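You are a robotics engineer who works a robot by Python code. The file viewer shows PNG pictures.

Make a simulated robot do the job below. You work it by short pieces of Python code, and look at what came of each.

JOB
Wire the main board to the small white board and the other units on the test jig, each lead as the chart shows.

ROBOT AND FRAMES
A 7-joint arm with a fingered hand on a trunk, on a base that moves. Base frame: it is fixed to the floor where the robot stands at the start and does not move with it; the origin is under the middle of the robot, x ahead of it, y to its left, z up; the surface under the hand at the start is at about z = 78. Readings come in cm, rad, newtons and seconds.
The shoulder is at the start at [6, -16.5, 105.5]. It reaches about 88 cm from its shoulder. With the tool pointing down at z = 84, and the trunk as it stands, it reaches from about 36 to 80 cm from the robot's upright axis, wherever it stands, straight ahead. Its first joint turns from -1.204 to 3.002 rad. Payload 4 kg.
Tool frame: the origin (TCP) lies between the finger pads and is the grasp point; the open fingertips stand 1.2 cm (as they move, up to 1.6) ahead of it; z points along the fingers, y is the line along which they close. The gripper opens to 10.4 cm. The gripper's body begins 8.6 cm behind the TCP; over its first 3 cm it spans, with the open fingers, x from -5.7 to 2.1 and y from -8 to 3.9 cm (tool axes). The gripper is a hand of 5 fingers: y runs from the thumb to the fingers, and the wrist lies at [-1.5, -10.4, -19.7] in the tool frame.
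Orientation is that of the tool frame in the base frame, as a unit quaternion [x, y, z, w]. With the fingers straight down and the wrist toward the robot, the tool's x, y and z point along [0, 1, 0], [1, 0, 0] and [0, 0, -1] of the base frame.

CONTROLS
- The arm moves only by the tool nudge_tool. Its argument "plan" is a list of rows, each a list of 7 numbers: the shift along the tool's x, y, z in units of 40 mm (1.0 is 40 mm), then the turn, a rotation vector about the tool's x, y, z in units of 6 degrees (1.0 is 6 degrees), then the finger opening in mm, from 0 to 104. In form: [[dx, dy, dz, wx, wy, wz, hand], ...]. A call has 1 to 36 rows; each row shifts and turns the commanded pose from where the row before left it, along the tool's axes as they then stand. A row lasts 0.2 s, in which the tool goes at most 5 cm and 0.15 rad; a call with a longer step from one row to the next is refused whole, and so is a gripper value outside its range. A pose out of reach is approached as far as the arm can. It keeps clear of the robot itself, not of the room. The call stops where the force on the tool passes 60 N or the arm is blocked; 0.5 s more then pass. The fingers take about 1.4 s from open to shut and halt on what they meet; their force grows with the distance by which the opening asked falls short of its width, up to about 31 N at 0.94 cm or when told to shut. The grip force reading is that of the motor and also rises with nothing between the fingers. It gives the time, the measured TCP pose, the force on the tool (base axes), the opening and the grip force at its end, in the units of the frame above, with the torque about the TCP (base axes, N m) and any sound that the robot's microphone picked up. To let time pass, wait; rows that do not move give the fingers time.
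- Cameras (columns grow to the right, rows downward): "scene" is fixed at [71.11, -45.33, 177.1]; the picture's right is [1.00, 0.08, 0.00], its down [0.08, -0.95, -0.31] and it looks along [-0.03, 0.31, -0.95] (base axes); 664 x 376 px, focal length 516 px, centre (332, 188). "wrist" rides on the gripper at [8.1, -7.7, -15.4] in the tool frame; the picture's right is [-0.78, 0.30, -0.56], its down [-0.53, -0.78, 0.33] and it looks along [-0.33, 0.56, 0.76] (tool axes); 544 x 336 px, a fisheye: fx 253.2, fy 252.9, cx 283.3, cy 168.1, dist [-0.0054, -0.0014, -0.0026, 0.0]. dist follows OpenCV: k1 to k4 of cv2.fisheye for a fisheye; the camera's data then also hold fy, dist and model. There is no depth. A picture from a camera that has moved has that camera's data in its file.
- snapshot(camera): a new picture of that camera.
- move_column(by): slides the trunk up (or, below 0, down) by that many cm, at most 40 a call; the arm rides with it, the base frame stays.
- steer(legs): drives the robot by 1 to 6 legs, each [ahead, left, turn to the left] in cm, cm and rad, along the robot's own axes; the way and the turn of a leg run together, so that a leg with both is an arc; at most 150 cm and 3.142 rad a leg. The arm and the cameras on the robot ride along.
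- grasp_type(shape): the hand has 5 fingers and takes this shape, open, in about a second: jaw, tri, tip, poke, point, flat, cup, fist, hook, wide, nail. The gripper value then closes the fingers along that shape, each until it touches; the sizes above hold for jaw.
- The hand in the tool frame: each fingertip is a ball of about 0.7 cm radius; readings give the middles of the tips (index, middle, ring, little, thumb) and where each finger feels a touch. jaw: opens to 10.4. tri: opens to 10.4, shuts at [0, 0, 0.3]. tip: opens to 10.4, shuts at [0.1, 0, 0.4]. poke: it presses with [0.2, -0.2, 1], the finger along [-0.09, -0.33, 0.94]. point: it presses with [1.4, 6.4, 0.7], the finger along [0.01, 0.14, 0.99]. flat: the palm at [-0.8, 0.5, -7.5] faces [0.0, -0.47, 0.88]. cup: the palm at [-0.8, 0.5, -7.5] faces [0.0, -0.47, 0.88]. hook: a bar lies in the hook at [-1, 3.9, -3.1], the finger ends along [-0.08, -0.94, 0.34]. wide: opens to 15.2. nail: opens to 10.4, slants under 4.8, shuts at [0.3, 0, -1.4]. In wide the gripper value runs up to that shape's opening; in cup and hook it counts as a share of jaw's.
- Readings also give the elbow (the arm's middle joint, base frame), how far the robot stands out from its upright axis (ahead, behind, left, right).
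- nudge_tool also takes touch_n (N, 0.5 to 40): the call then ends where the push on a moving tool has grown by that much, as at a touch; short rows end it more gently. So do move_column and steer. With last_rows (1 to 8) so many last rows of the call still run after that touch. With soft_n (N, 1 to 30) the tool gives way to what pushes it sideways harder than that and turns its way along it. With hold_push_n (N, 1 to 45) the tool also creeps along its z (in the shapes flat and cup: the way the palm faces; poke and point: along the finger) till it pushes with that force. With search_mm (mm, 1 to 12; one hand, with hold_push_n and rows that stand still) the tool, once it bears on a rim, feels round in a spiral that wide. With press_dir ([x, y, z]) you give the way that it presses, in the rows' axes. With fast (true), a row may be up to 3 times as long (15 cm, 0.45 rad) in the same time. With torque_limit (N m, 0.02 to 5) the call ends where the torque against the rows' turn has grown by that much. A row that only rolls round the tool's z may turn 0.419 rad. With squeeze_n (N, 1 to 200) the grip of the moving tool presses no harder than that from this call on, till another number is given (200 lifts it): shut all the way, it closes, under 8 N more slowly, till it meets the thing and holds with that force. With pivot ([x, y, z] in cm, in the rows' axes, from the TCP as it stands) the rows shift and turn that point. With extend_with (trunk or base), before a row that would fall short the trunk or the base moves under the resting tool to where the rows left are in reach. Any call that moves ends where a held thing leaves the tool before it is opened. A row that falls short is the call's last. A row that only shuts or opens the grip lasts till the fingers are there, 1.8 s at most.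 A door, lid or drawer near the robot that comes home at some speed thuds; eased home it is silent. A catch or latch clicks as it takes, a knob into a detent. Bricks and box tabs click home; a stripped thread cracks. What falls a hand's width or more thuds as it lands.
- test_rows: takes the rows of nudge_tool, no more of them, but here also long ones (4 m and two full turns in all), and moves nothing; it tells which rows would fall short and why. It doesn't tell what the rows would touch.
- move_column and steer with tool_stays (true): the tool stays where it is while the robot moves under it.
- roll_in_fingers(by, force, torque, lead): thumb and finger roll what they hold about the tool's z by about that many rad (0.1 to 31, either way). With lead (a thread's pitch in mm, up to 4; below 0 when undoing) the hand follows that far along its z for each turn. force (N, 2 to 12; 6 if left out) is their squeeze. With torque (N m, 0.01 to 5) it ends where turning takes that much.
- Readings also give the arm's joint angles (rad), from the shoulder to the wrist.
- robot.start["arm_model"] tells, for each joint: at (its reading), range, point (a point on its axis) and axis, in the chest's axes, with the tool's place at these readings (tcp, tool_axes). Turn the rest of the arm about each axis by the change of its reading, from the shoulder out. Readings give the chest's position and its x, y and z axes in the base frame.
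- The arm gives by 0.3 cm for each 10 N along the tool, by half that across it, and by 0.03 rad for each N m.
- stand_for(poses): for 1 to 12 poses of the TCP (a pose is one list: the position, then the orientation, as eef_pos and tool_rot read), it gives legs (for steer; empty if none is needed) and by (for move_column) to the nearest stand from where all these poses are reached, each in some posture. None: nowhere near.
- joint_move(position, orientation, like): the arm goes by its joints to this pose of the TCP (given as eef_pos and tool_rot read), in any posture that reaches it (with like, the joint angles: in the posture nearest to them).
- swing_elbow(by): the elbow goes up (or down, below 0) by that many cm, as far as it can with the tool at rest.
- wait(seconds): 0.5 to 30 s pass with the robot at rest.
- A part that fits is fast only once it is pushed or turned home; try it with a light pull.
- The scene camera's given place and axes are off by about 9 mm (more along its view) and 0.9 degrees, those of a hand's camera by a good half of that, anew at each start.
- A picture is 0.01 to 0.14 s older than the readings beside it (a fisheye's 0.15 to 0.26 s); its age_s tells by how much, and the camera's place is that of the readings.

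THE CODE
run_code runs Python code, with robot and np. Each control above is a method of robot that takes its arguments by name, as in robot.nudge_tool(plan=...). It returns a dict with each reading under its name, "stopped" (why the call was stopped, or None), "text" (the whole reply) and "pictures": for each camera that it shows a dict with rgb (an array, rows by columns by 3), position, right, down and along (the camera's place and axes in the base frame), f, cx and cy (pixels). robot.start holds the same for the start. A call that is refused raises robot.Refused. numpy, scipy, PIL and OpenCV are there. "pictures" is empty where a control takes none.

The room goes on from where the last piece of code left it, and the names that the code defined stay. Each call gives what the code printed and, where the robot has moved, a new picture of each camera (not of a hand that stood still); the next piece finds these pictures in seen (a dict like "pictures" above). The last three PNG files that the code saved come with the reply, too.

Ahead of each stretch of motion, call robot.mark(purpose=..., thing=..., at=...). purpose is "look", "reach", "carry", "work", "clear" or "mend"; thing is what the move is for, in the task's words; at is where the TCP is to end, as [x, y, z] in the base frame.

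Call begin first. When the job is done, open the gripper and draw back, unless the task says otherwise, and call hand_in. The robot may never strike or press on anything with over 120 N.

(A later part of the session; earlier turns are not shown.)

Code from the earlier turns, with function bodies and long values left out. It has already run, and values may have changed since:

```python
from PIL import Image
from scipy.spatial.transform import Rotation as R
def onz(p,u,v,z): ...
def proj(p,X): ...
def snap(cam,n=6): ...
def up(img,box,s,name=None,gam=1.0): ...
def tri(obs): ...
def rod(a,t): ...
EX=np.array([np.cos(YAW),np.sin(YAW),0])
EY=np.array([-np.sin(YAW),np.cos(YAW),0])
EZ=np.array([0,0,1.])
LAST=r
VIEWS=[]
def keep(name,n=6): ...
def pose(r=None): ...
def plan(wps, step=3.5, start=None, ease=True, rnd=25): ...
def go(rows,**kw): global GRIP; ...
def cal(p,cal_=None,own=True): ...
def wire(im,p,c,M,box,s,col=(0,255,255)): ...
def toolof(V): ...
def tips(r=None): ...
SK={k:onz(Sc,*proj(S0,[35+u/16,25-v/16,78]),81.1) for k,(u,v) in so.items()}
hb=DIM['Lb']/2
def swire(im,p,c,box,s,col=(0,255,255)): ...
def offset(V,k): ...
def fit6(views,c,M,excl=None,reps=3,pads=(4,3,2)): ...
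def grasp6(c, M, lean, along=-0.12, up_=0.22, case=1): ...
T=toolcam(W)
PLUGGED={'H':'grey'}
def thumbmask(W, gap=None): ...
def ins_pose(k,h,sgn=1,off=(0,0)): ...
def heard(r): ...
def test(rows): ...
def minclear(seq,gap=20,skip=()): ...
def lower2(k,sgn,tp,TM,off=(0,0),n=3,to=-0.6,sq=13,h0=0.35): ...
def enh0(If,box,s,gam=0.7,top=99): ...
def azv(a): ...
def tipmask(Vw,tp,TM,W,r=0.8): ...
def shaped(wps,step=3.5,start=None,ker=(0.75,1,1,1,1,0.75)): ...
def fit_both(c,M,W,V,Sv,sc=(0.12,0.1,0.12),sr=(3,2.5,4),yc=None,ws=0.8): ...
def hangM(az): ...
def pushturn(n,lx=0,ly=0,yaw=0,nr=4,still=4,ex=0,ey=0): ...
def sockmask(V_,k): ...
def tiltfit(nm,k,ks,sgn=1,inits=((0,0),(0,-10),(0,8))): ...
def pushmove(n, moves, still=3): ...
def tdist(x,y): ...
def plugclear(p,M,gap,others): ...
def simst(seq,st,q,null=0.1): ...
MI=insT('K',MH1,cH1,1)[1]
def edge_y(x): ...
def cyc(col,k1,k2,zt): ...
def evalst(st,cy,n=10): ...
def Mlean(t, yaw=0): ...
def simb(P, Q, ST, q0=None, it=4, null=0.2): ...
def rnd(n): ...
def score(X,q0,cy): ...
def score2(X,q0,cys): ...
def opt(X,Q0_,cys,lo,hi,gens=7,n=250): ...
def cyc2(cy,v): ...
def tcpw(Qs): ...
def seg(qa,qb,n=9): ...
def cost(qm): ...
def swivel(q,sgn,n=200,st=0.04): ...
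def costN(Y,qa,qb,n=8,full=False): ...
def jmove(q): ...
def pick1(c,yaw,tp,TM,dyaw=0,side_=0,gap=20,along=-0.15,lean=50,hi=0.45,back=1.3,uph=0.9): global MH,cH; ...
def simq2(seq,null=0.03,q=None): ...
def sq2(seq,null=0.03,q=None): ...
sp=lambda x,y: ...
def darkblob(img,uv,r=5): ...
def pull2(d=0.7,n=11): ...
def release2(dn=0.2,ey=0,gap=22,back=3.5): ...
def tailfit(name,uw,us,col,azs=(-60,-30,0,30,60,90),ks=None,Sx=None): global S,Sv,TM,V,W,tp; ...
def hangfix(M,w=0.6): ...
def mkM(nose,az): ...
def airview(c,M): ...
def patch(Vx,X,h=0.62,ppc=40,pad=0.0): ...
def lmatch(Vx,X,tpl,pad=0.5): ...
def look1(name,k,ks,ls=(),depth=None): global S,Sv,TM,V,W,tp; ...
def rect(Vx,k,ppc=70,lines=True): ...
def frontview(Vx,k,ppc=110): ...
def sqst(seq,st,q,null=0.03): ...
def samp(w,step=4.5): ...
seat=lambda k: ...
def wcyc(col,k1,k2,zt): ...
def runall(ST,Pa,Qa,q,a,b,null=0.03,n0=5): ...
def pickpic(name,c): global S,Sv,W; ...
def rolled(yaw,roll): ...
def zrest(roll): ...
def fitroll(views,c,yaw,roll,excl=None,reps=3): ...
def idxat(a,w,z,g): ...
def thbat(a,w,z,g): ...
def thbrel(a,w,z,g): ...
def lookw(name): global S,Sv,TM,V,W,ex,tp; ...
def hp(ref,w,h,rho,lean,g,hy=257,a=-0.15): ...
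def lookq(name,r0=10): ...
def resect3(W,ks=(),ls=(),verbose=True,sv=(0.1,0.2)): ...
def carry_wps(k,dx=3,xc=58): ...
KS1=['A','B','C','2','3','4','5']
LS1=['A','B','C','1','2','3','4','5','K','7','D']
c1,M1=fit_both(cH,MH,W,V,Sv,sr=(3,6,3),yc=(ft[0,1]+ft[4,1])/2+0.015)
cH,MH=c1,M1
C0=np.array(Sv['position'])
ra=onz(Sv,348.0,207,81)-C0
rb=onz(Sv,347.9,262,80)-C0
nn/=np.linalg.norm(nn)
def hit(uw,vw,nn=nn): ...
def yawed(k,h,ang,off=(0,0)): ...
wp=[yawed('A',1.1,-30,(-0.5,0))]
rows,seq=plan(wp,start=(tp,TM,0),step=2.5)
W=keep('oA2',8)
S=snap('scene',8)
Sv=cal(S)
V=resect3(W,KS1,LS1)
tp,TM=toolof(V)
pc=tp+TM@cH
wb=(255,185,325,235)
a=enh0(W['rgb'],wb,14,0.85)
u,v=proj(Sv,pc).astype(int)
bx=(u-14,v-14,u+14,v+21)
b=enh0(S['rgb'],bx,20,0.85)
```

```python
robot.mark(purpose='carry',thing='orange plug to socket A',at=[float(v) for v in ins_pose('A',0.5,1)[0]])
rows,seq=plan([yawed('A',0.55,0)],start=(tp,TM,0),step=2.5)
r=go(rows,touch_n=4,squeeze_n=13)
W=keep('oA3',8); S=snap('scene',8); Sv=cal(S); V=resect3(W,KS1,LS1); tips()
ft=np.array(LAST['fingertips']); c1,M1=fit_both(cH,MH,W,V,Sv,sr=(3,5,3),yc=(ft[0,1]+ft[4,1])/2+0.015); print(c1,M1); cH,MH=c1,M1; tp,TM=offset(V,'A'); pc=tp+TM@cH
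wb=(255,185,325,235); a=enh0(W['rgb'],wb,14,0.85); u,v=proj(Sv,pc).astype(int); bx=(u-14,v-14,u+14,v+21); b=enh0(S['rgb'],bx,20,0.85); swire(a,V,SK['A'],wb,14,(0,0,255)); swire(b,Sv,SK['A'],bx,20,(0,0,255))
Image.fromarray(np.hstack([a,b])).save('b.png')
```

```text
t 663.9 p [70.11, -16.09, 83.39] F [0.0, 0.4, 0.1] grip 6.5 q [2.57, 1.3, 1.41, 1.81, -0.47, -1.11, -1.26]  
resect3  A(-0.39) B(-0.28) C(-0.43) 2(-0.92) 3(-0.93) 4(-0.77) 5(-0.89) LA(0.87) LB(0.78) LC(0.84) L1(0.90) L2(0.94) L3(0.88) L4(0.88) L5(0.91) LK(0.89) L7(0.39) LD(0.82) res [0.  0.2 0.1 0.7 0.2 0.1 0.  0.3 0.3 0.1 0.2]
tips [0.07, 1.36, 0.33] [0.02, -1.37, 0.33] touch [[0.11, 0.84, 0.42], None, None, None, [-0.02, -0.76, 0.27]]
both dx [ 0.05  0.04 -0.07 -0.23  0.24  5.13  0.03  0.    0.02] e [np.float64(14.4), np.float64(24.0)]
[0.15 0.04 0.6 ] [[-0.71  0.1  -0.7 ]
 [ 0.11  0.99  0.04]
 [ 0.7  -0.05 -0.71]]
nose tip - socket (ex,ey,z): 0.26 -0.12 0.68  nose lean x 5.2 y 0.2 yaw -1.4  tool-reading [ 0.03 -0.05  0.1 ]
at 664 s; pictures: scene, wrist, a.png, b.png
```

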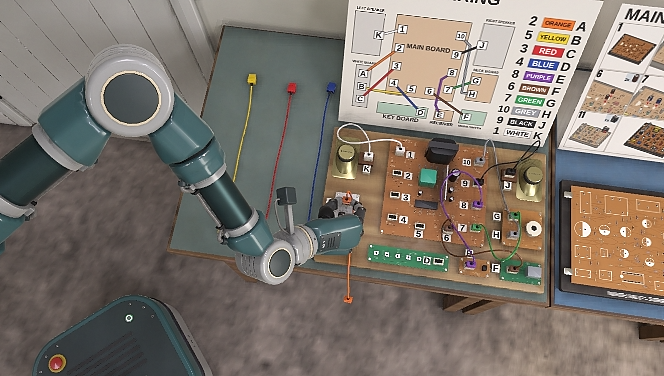

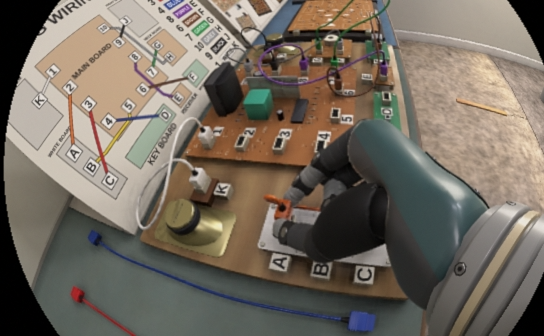

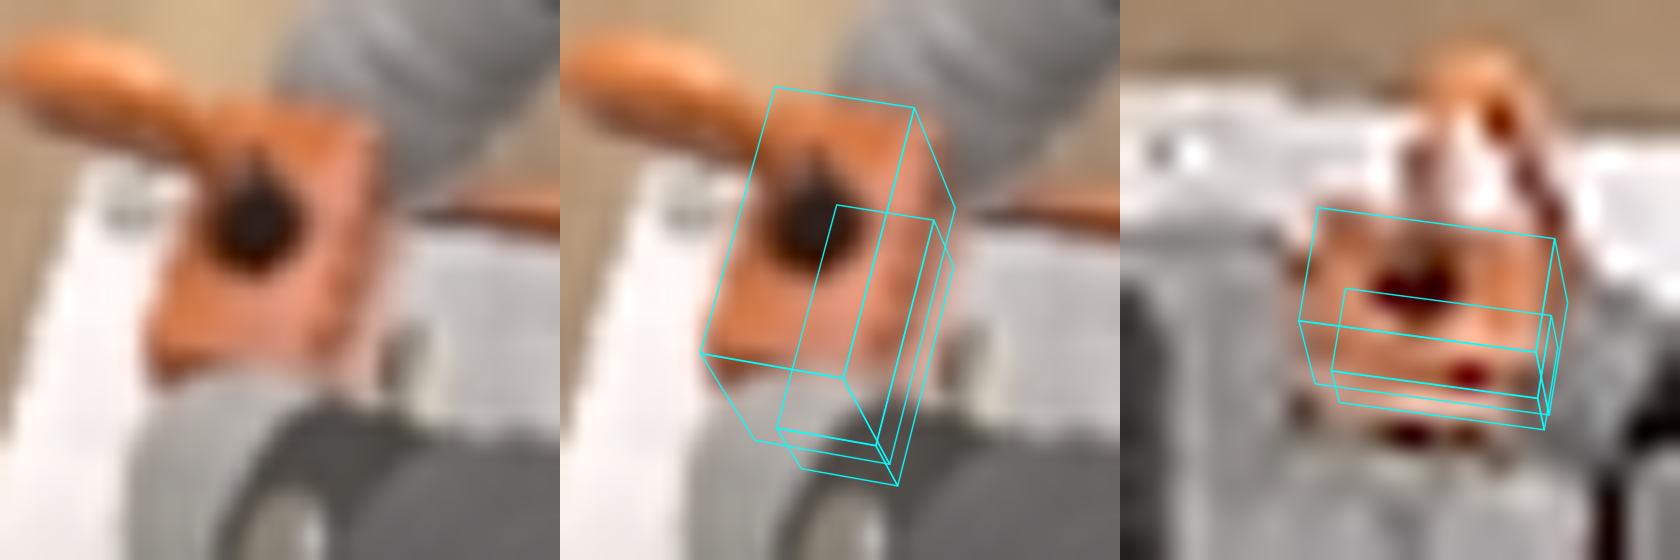

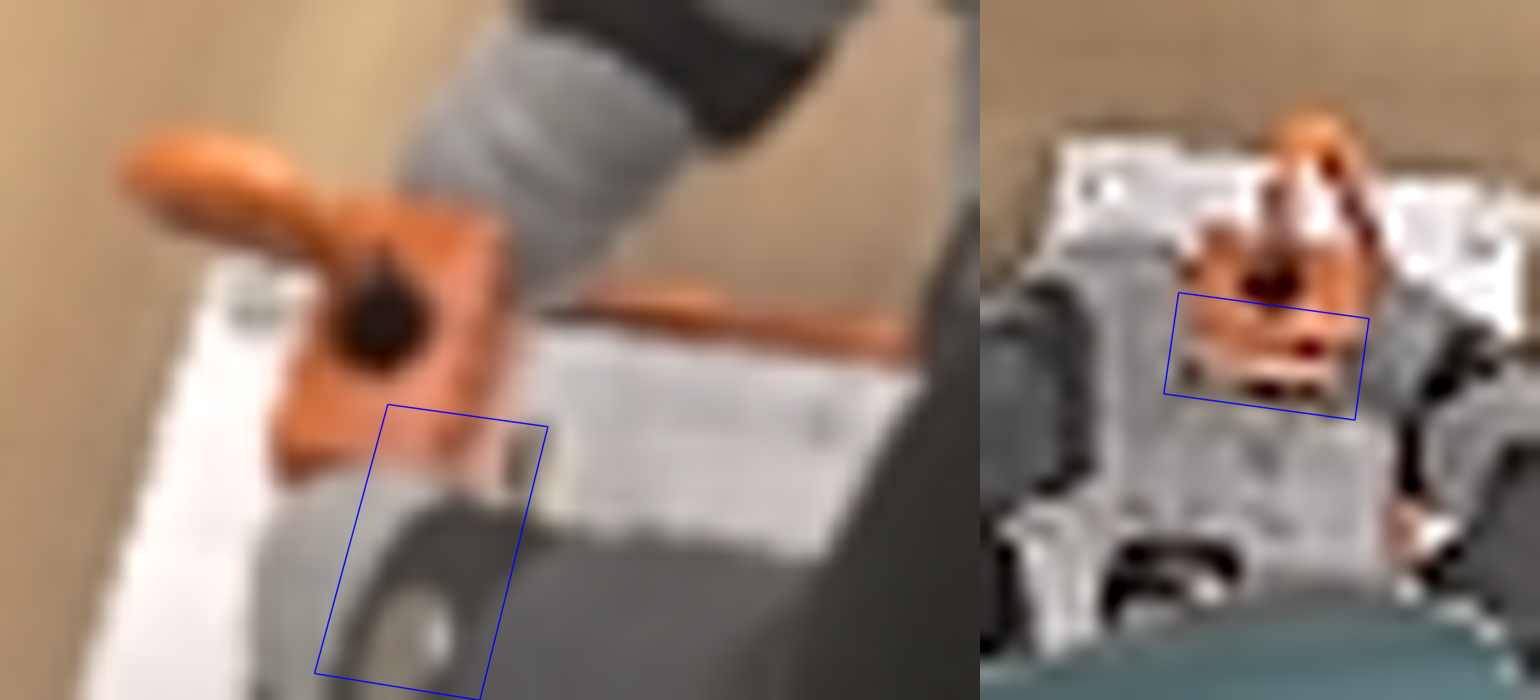

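```python
cH=np.array([0.11,0.0,0.65]); MH=R.from_matrix(np.array([[-0.71,0.03,-0.7],[0.02,1,0.03],[0.7,0.01,-0.71]])).as_matrix()
tp,TM=offset(V,'A')
robot.mark(purpose='work',thing='orange plug into socket A',at=[float(v) for v in ins_pose('A',-0.9,1)[0]])
zr=lower2('A',1,tp,TM,off=(0,-0.04),h0=0.3)
look1('oA4','A',KS1,LS1)
```

```text
nose tip - socket (ex,ey,z): 0.10 -0.11 0.61  nose lean x 0.1 y 0.2 yaw -1.7  tool-reading [ 0.03 -0.05  0.1 ]
t 666.7 p [70.14, -16.02, 82.69] F [-1.3, -0.4, 1.6] grip 10.2 q [2.57, 1.33, 1.41, 1.78, -0.49, -1.12, -1.26]  STOP stopped in row 11: the force on the tool changed by as much 
depth -0.09 []
nose tip - socket (ex,ey,z): 0.06 0.03 -0.20  nose lean x -0.0 y 0.1 yaw 1.4  tool-reading [ 0.    0.02 -0.01]
tips [0.07, 1.36, 0.33] [0.03, -1.18, 0.31] touch [[0.08, 0.89, 0.29], None, None, None, [0.01, -0.66, 0.31]]
at 667 s; pictures: scene, wrist, a.png
```

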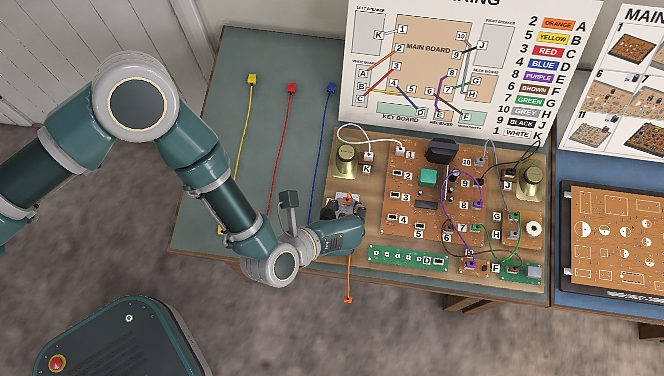

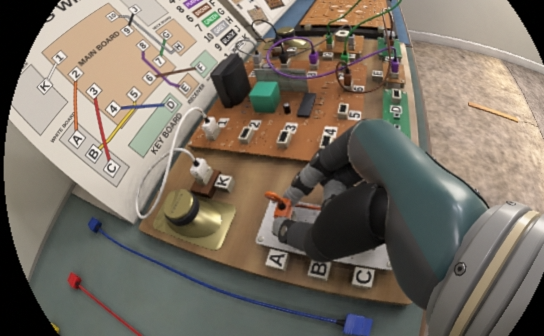

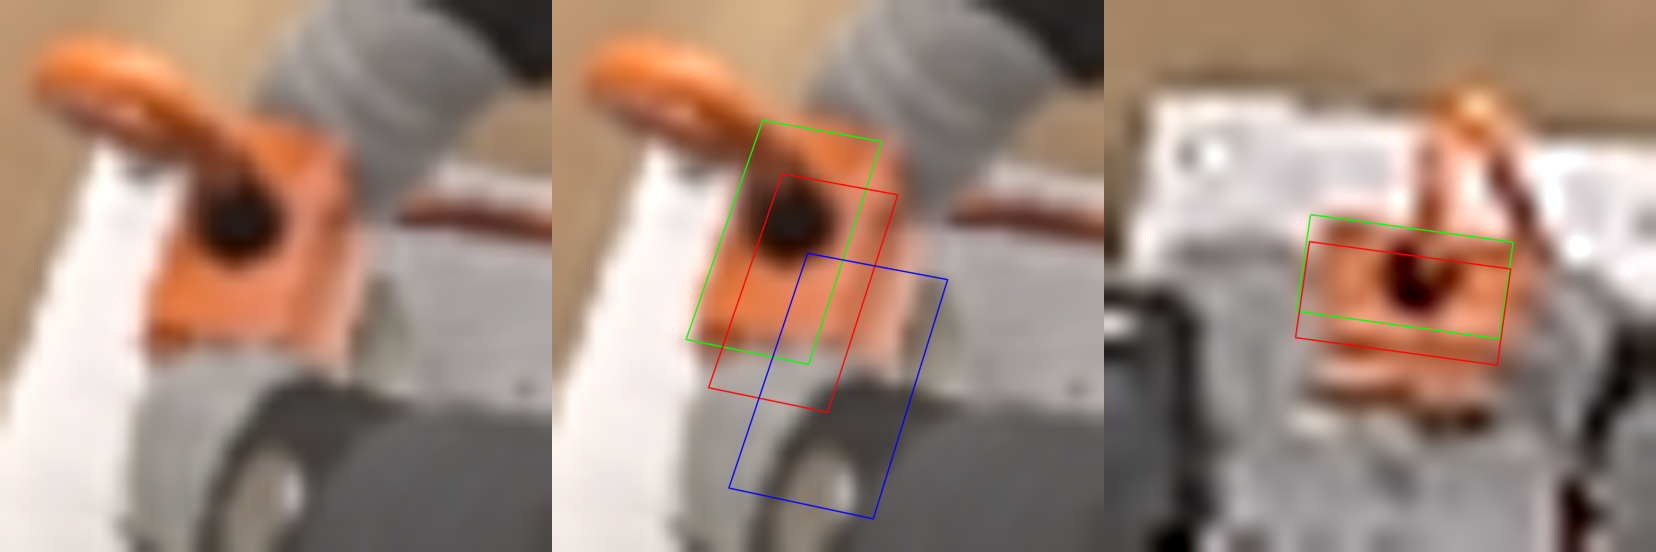

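```python
zr=pose()[0][2]+0.15
r=pushmove(6,[(-0.05,0,0),(-0.1,-0.02,-0.5),(-0.14,-0.04,-1)],3); print(heard(r))
look1('oA5','A',KS1,LS1)
```

```text
t 668.0 p [70.01, -16.0, 82.53] F [1.7, -1.2, 5.2] grip 13.1 q [2.57, 1.33, 1.42, 1.78, -0.47, -1.12, -1.28]  
push 6: depth -0.31 moved ex -0.13 ey 0.01 dz -0.16
[]
nose tip - socket (ex,ey,z): -0.02 -0.01 -0.34  nose lean x 0.4 y 0.2 yaw 0.5  tool-reading [ 0.03 -0.03  0.01]
tips [0.07, 1.36, 0.33] [0.09, -1.18, 0.2] touch [[0.15, 1.01, 0.38], None, None, None, [-0.01, -0.6, 0.22]]
at 668 s; pictures: scene, wrist, a.png
```

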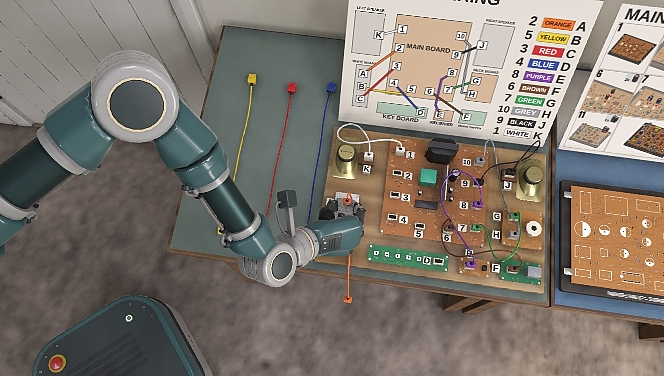

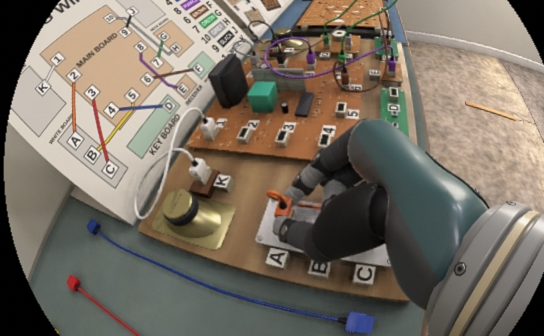

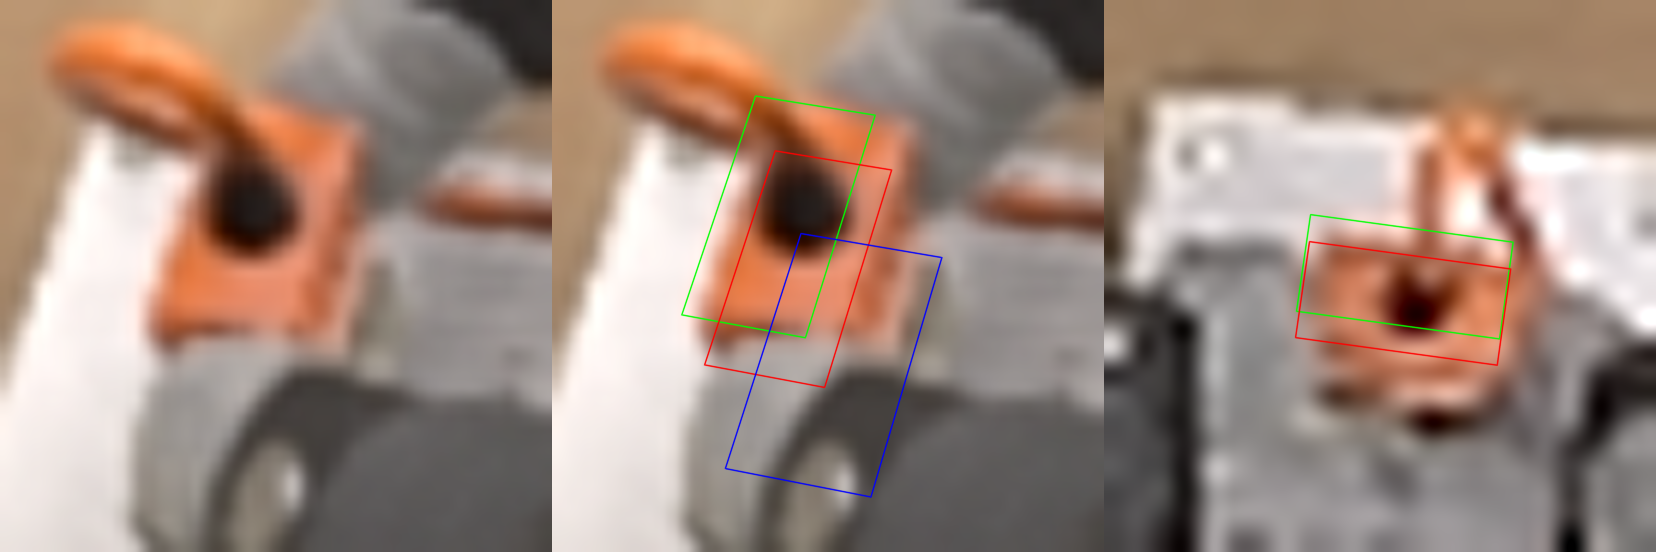

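```python
r=pushmove(12,[(0,0,0),(0,0,0),(0,-0.02,0),(0,-0.04,0)],4); print(heard(r))
look1('oA6','A',KS1,LS1)
```

```text
t 670.1 p [70.05, -16.06, 82.08] F [-0.1, -0.9, 7.6] grip 13.7 q [2.58, 1.34, 1.43, 1.77, -0.46, -1.12, -1.29] ['heard: snap'] 
push 12: depth -0.76 moved ex 0.04 ey -0.06 dz -0.45
['heard: snap']
nose tip - socket (ex,ey,z): 0.01 -0.07 -0.72  nose lean x 0.5 y 0.3 yaw 0.6  tool-reading [ 0.01 -0.04  0.08]
tips [0.07, 1.36, 0.33] [0.09, -1.18, 0.2] touch [[0.06, 0.84, 0.31], None, None, None, [0.07, -0.66, 0.28]]
at 670 s; pictures: scene, wrist, a.png
```

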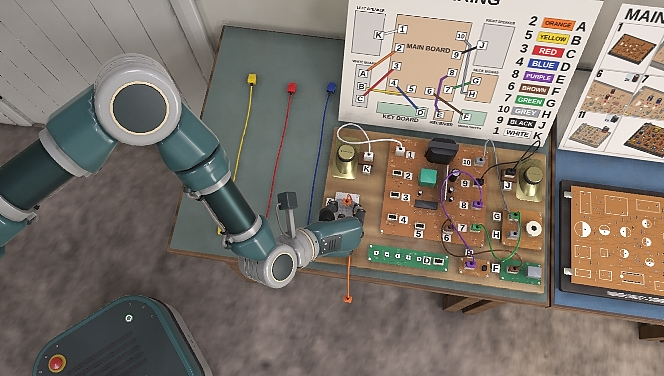

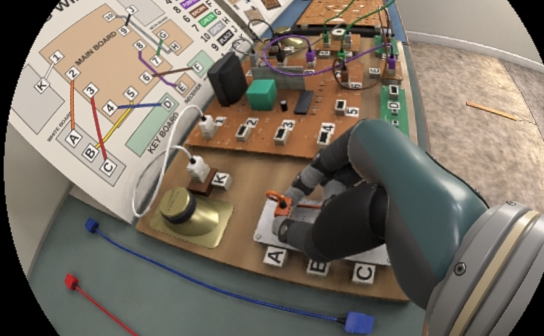

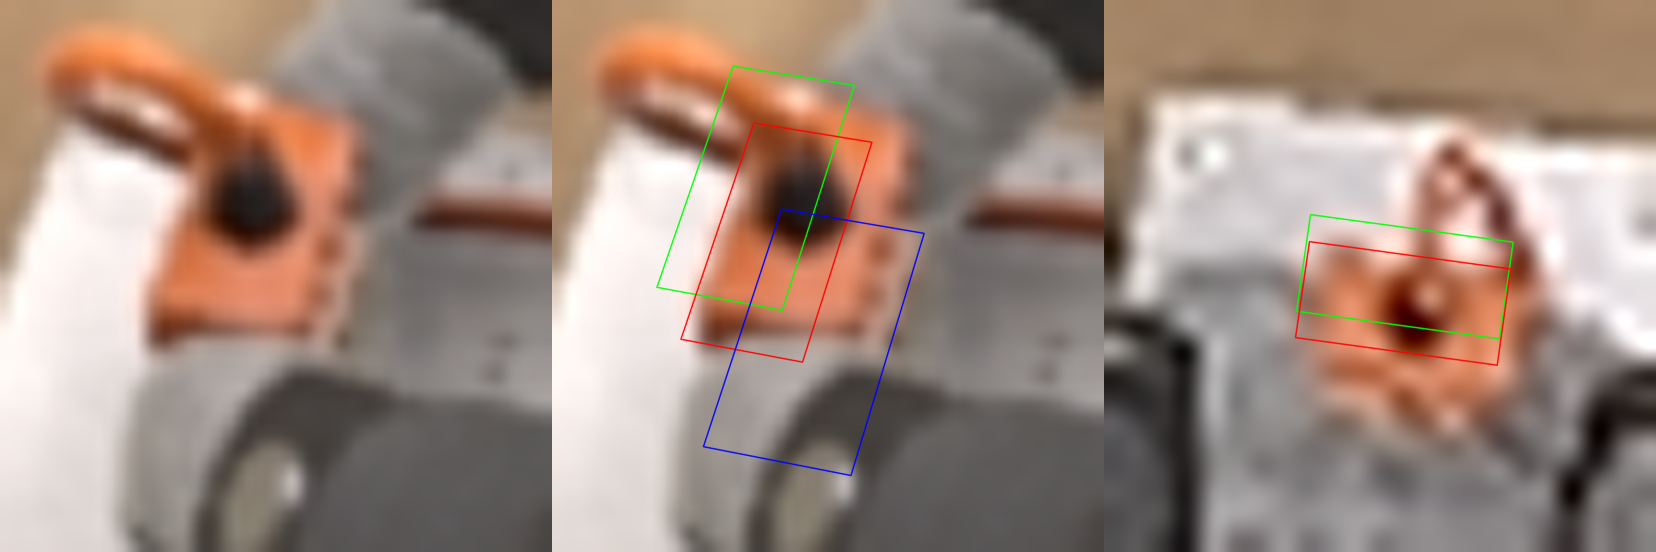

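```python
r=pushmove(12,[(-0.02,0.04,0),(-0.03,0.07,0)],3); print(heard(r))
look1('oA7','A',KS1,LS1,depth=0.9)
import shutil; shutil.copy('a.png','b.png')
if LAST['wrist_force'][2]>10:
    r=pull2(0.85,14); tips()
    look1('oA8','A',KS1,LS1,depth=0.9)
```

```text
t 671.3 p [69.98, -16.06, 81.9] F [-0.2, -2.3, 11.1] grip 12.8 q [2.58, 1.35, 1.43, 1.77, -0.46, -1.11, -1.29]  
push 12: depth -0.94 moved ex -0.07 ey -0.00 dz -0.18
[]
nose tip - socket (ex,ey,z): -0.02 0.02 -0.98  nose lean x 0.5 y 0.3 yaw 0.6  tool-reading [ 0.06  0.05 -0.  ]
tips [0.06, 1.3, 0.29] [0.09, -1.18, 0.2] touch [[0.12, 0.88, 0.31], None, None, None, [0.09, -0.73, 0.4]]
t 673.3 p [70.05, -16.12, 82.12] F [0.2, 0.0, -2.8] grip 12.6 q [2.57, 1.33, 1.43, 1.78, -0.47, -1.11, -1.28]  
rose 0.22 ['mean force: [1.41, -0.14, -2.08]']
tips [0.15, 1.33, 0.46] [-0.02, -1.14, 0.18] touch [[-0.04, 0.92, 0.32], None, None, None, [0.02, -0.67, 0.19]]
nose tip - socket (ex,ey,z): -0.06 0.04 -0.75  nose lean x -0.0 y -0.2 yaw 0.6  tool-reading [-0.03  0.15  0.01]
tips [0.15, 1.33, 0.46] [-0.02, -1.14, 0.18] touch [[-0.04, 0.92, 0.32], None, None, None, [0.02, -0.67, 0.19]]
at 673 s; pictures: scene, wrist, b.png, a.png
```

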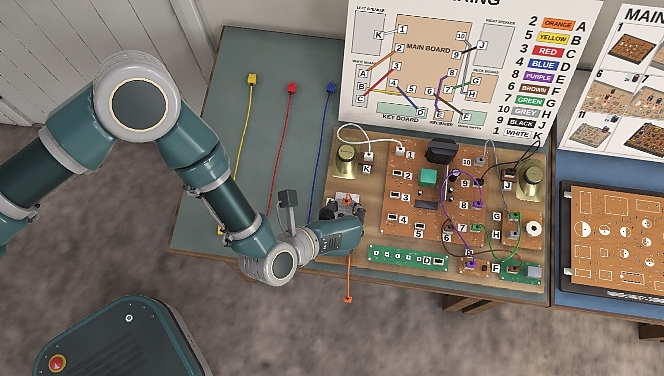

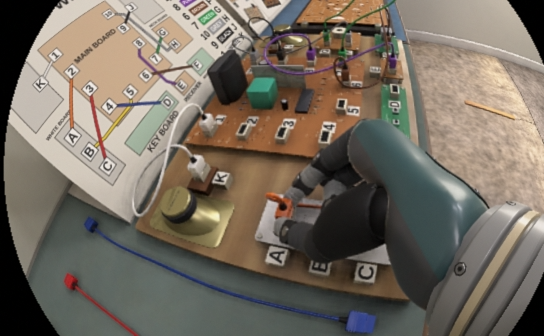

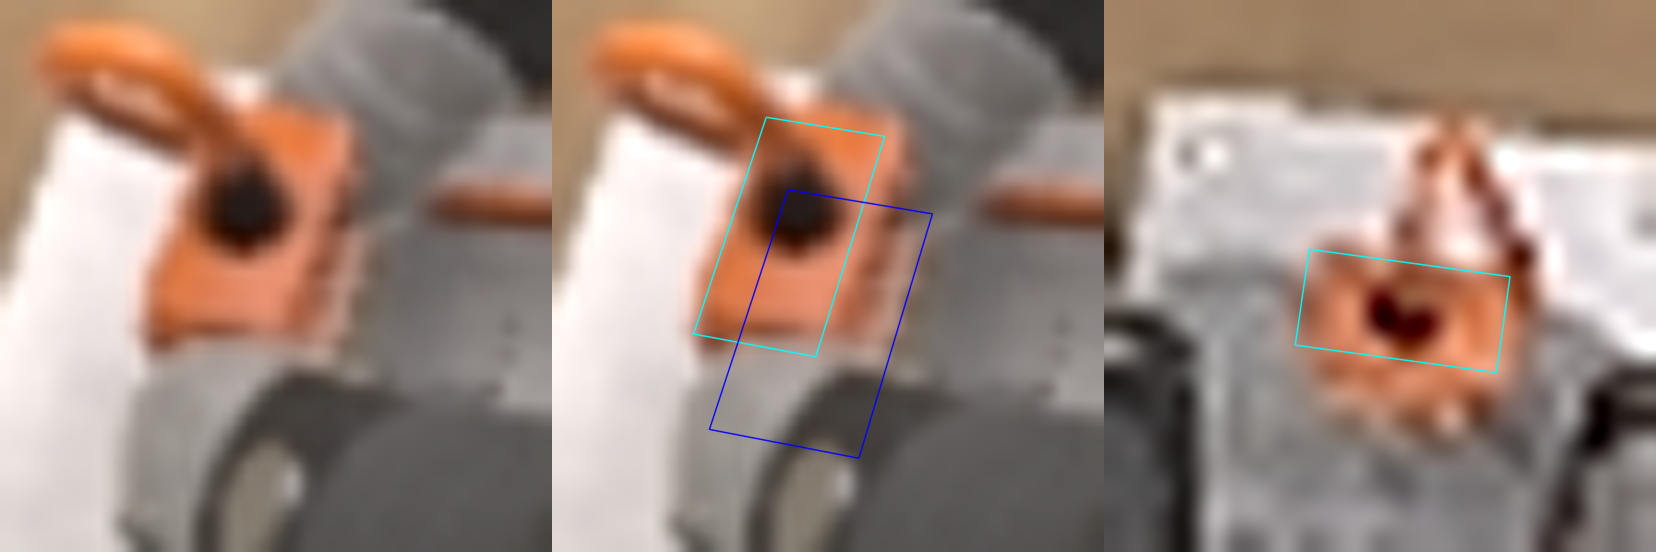

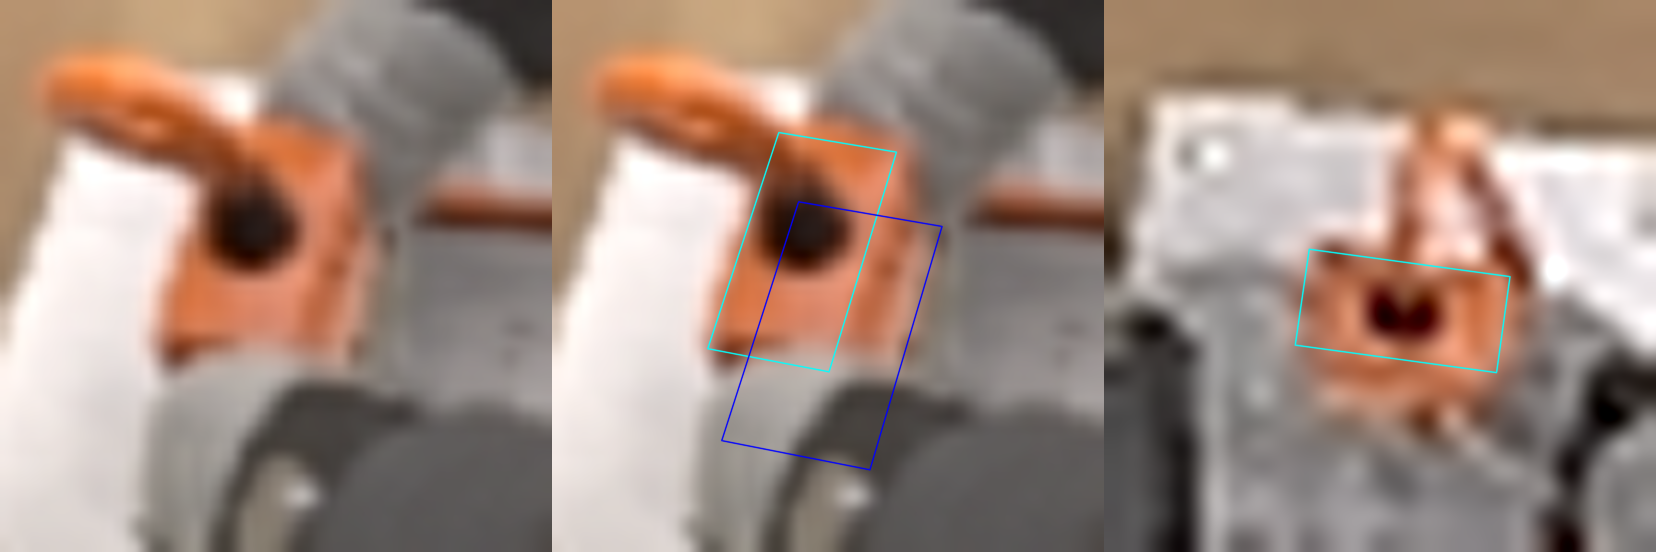

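```python
PLUGGED['A']='orange'
rows0,st,wb=release2(0.12,0,22,3.0)
xt=71.7
wps=wb+[((70.5,-25,88),MI,22),((xt,-36,84),MI,22),((xt,-37.5,73),MI,24)]
rows1,seq=shaped(wps,step=3.6,start=st)
pt,Mt=grasp6(np.array([xt,-31.2,69]),hangM(5),50,-0.2,0,1)
print(len(rows1),minclear(seq[2:],22,skip=('PA','bA','SA'))); _=sq2(seq+plan([(pt,Mt,22)],start=seq[-1],step=2)[1]); print([np.round(x[0],2) for x in _[::3]]); print(test(rows0+rows1))
```

```text
15 (1.78, 'SB', 'nail', 0)
n 21 min 0.42 at 0 [ 2.55  1.33  1.44  1.78 -0.47 -1.11 -1.28] end 0.56 [ 2.41  1.89  1.46  1.38 -0.53 -1.33 -1.36] err 0.00 min|q6| 1.11 elbow z 105
[array([ 2.55,  1.33,  1.44,  1.78, -0.47, -1.11, -1.28]), array([ 2.45,  1.33,  1.39,  1.85, -0.54, -1.22, -1.19]), array([ 2.35,  1.49,  1.29,  1.85, -0.58, -1.42, -1.13]), array([ 2.33,  1.72,  1.31,  1.71, -0.52, -1.49, -1.17]), array([ 2.36,  1.86,  1.37,  1.56, -0.47, -1.44, -1.24]), array([ 2.36,  1.89,  1.41,  1.51, -0.46, -1.42, -1.27]), array([ 2.4 ,  1.88,  1.44,  1.42, -0.51, -1.36, -1.34])]
True
at 673 s; pictures: scene, wrist
```

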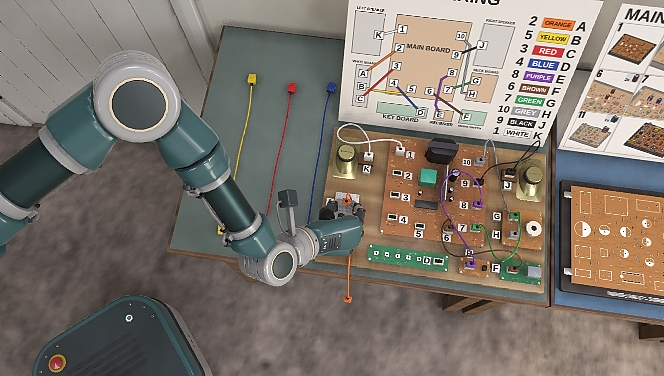

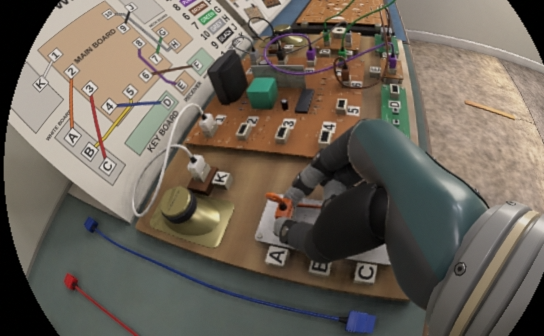

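```python
print(onz(Sv,348,299,73))
wps=wb+[((70.5,-25,88),MI,22),((xt,-36,85),MI,22),((xt,-37.5,76),MI,24)]
robot.mark(purpose='clear',thing='orange plug in A',at=[70,-19,85])
r=go(rows0)
robot.mark(purpose='reach',thing='hanging plug of the orange lead',at=[xt,-37.5,76])
r=go(shaped(wps,step=3.6)[0])
```

```text
[ 72.03 -32.68  73.  ]
t 675.0 p [70.01, -15.99, 82.07] F [-0.8, 0.4, 0.5] grip 0.1 q [2.57, 1.33, 1.43, 1.78, -0.47, -1.11, -1.28]  
t 678.9 p [71.34, -37.54, 75.93] F [0.7, -0.5, -1.1] grip 0.0 q [2.45, 1.85, 1.23, 1.59, -0.45, -1.49, -1.19]
at 679 s; pictures: scene, wrist
```

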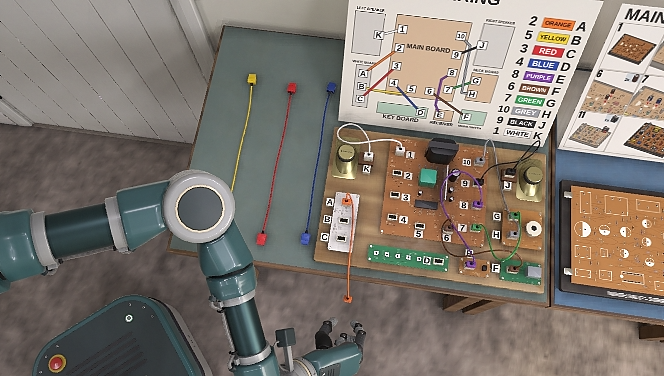

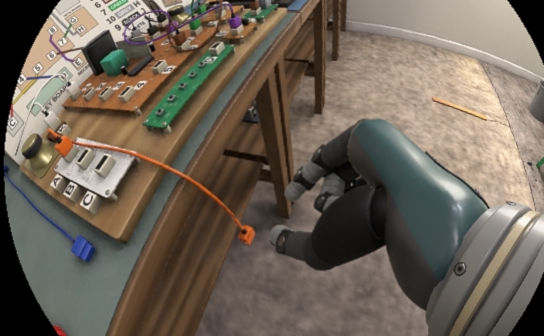

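```python
c,M=tailfit('oT0',(247,235),(348,299),None,azs=(-30,0,30))
print(tp-pose()[0]); Vr=resect3(W,['4','5','D'],['B','C','D','4','5']); print(toolof(Vr)[0]-tp)
Image.fromarray(np.hstack([up(S['rgb'],(325,180,375,230),12,None,0.9),up(W['rgb'],(35,115,115,195),7.5,None,0.9)])).save('b.png')
```

```text
[ 72.08 -31.79  65.95] [ 0.7 -0.2 -0.2 -0.3]
-30 10.21 [ 71.84 -31.87  66.94] nose [ 0.06 -0.13 -0.99] w az -4.2 w z 0.07
0 10.3 [ 71.83 -31.88  66.99] nose [ 0.07 -0.14 -0.99] w az -4.0 w z 0.08
30 12.49 [ 72.19 -31.82  66.07] nose [ 0.24  0.02 -0.97] w az 10.7 w z 0.24
[0. 0. 0.]
resect3  4(-0.90) 5(-0.84) D(-0.78) LB(0.88) LC(0.90) LD(0.69) L4(0.89) L5(0.81) res [0.  0.1 0.  0.1 0.1]
[0.12 0.03 0.02]
at 679 s; pictures: a.png, b.png
```

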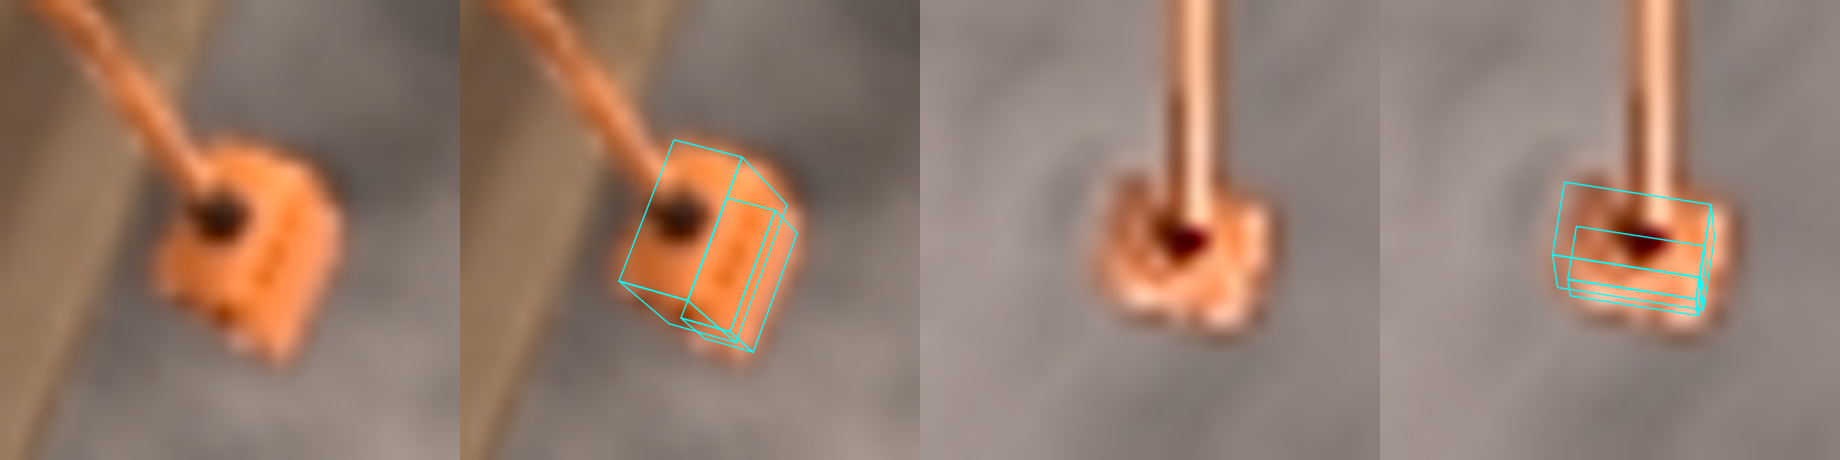

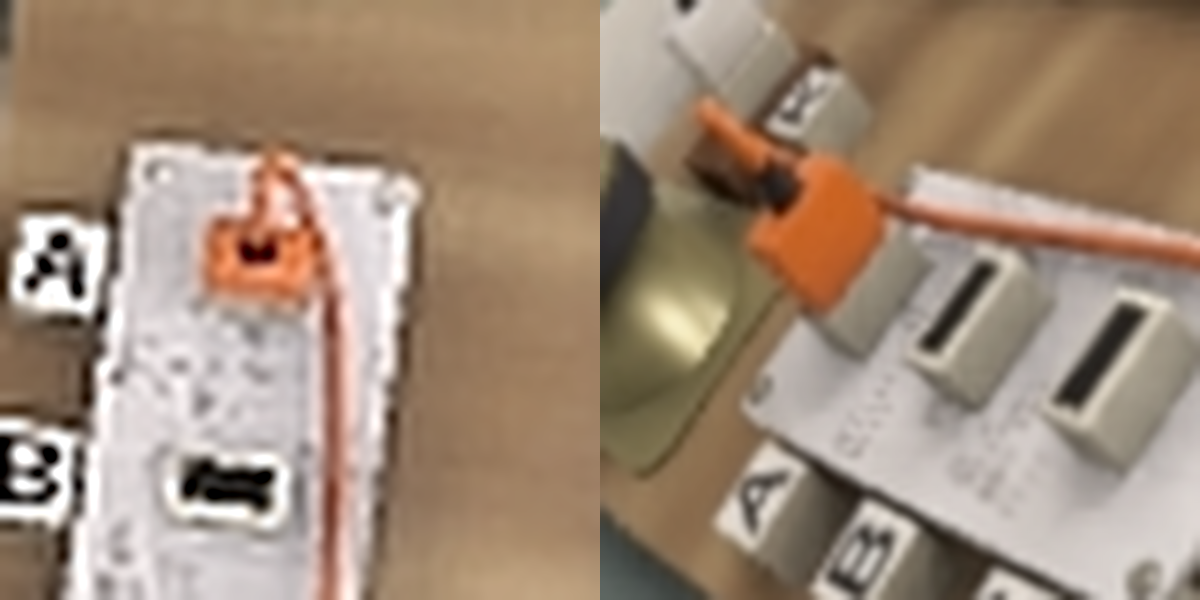

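```python
V=Vr; tp,TM=toolof(V); c,M,e=fit6([V,Sv],c,M); print(c,M.T,e)
Mg=hangfix(M,0.5); pg,Mt=grasp6(c,Mg,50,-0.22,0,1); pp=pg-Mt[:,2]*2.8
rows,seq=plan([(pp,Mt,26)],start=(tp,TM,24),step=2.5); print(minclear(seq,26),test(rows)); r=go(rows)
W=keep('oT1',8); S=snap('scene',10); Sv=cal(S); V=cal(W,own=False); tp,TM=toolof(V)
ex=[thumbmask(W)|tipmask(V,tp,TM,W),tipmask(Sv,tp,TM,W)]
c,M,e=fit6([V,Sv],c,M,excl=ex); print(c,M.T,e); airview(c,M)
```

```text
[ 71.86 -31.95  67.33] [[ 0.06 -0.13 -0.99]
 [ 1.   -0.06  0.07]
 [-0.07 -0.99  0.13]] 10.148678121657438
(4.97, 'table', 'thb', 4) True
t 680.2 p [71.65, -33.81, 70.02] F [-0.7, -0.4, -0.4] grip 0.0 q [2.57, 1.84, 1.28, 1.51, -0.38, -1.28, -1.36]  
[ 72.12 -31.66  66.6 ] [[-0.22 -0.28 -0.94]
 [ 0.97  0.03 -0.23]
 [ 0.09 -0.96  0.26]] 13.60951745773609
tips [array([-2.73,  0.64,  2.93]), array([-1.91, -3.13,  2.38])]
at 680 s; pictures: scene, wrist, a.png
```

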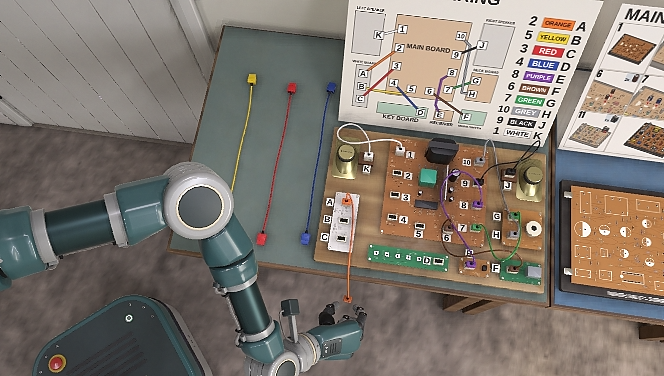

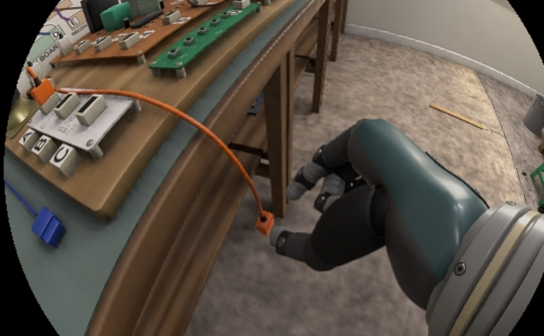

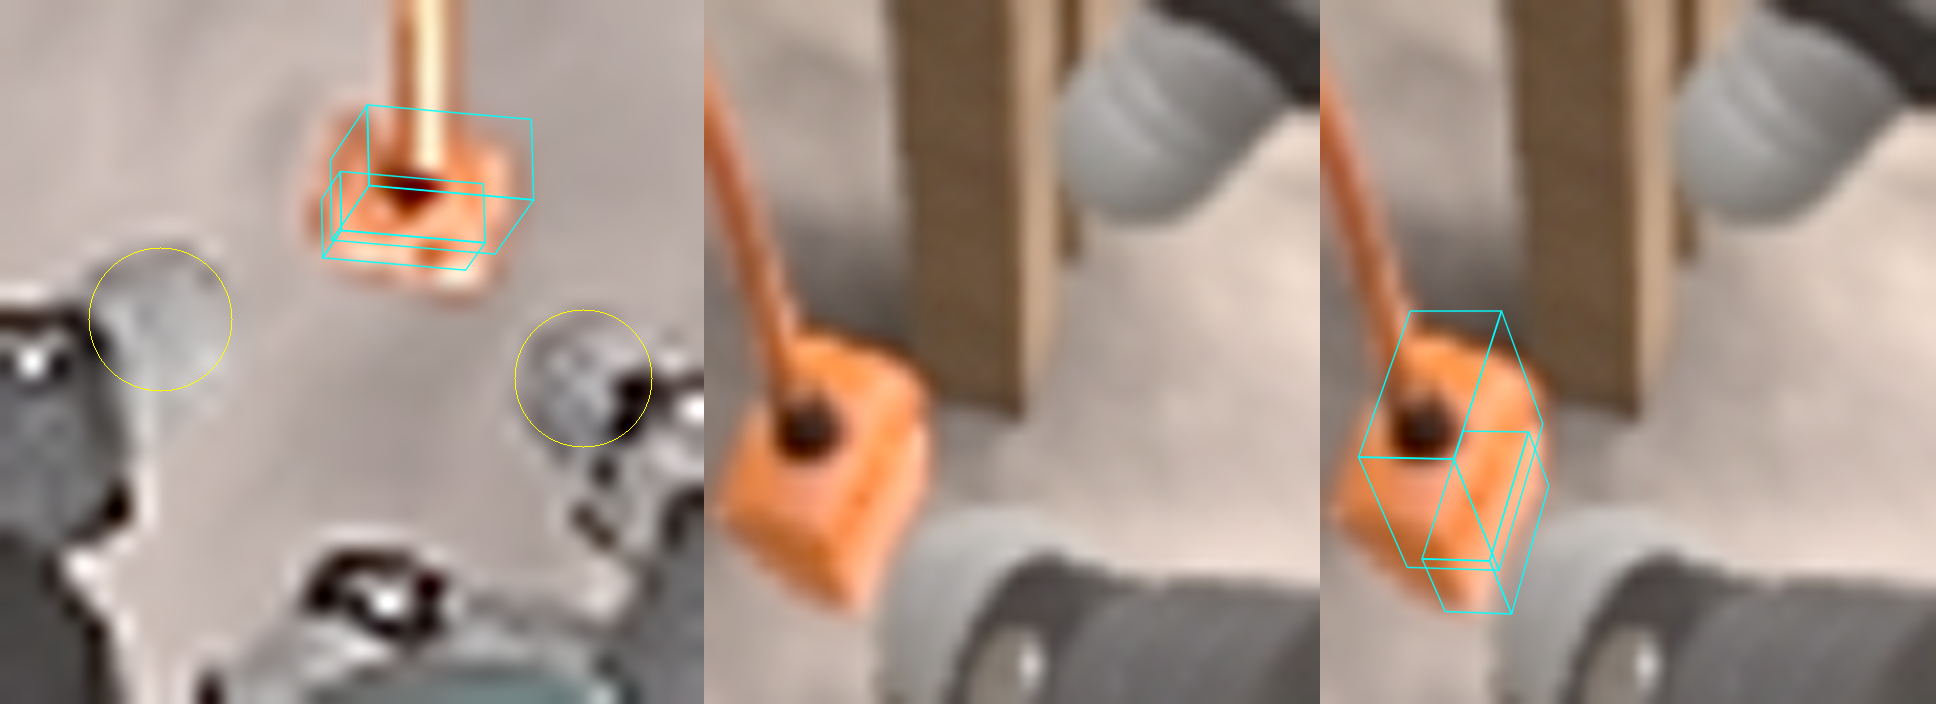

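```python
W0=[w for w in VIEWS if w['name']=='oT0'][-1]; V0=resect3(W0,['4','5','D'],['B','C','D','4','5'],verbose=False)
V=resect3(W,['4','5','D'],['B','C','D','4','5']); tp,TM=toolof(V); print(tp-pose()[0])
b1=darkblob(W['rgb'],(254+100/11-.5,180+432/11-.5),4); b0=darkblob(W0['rgb'],(246,234),3); bs=darkblob(S['rgb'],(347.7,298.5),2); print(b0,b1,bs)
X,res=tri([(V,*b1),(Sv,*bs),(V0,*b0)]); print(X,np.ravel(res)); X2,res=tri([(V,*b1),(Sv,*bs)]); print(X2,np.ravel(res))
M=np.stack([[0.0,-0.11,-0.99],azv(-5),[0,0,0]],1); M[:,2]=np.cross(M[:,0],M[:,1]); M=R.from_matrix(M).as_matrix()
c=X2+M[:,0]*(hb+0.25); c_,M_,e=fit6([V,Sv,V0],c,M,excl=ex+[None],reps=2,pads=(2,2)); print(c,c_,M_.T,e)
airview(c,M)
```

```text
no landmarks  4(-0.77) 5(-0.75) D(-0.43) LB(0.45) LC(0.37) LD(0.41) L4(0.61) L5(0.43)
[ 0.  0. -0.]
(np.float64(243.75093244923332), np.float64(231.87525901367593)) (np.float64(262.4596735706786), np.float64(219.04466927555598)) (np.float64(347.17364657814096), np.float64(298.15168539325845))
[ 71.91 -31.67  67.27] [ 2.2 -0.8  0.  -0.9 -0.   1. ]
[ 71.89 -31.65  67.08] [ 2.1  0.2 -0.1 -0.9]
[ 71.89 -31.75  66.14] [ 72.23 -31.49  65.88] [[ 0.07 -0.17 -0.98]
 [ 0.99 -0.13  0.09]
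 [-0.14 -0.98  0.15]] 11.025604568960858
tips [array([-3.4 ,  1.89,  2.18]), array([-3.37, -2.01,  2.32])]
at 680 s; pictures: a.png
```

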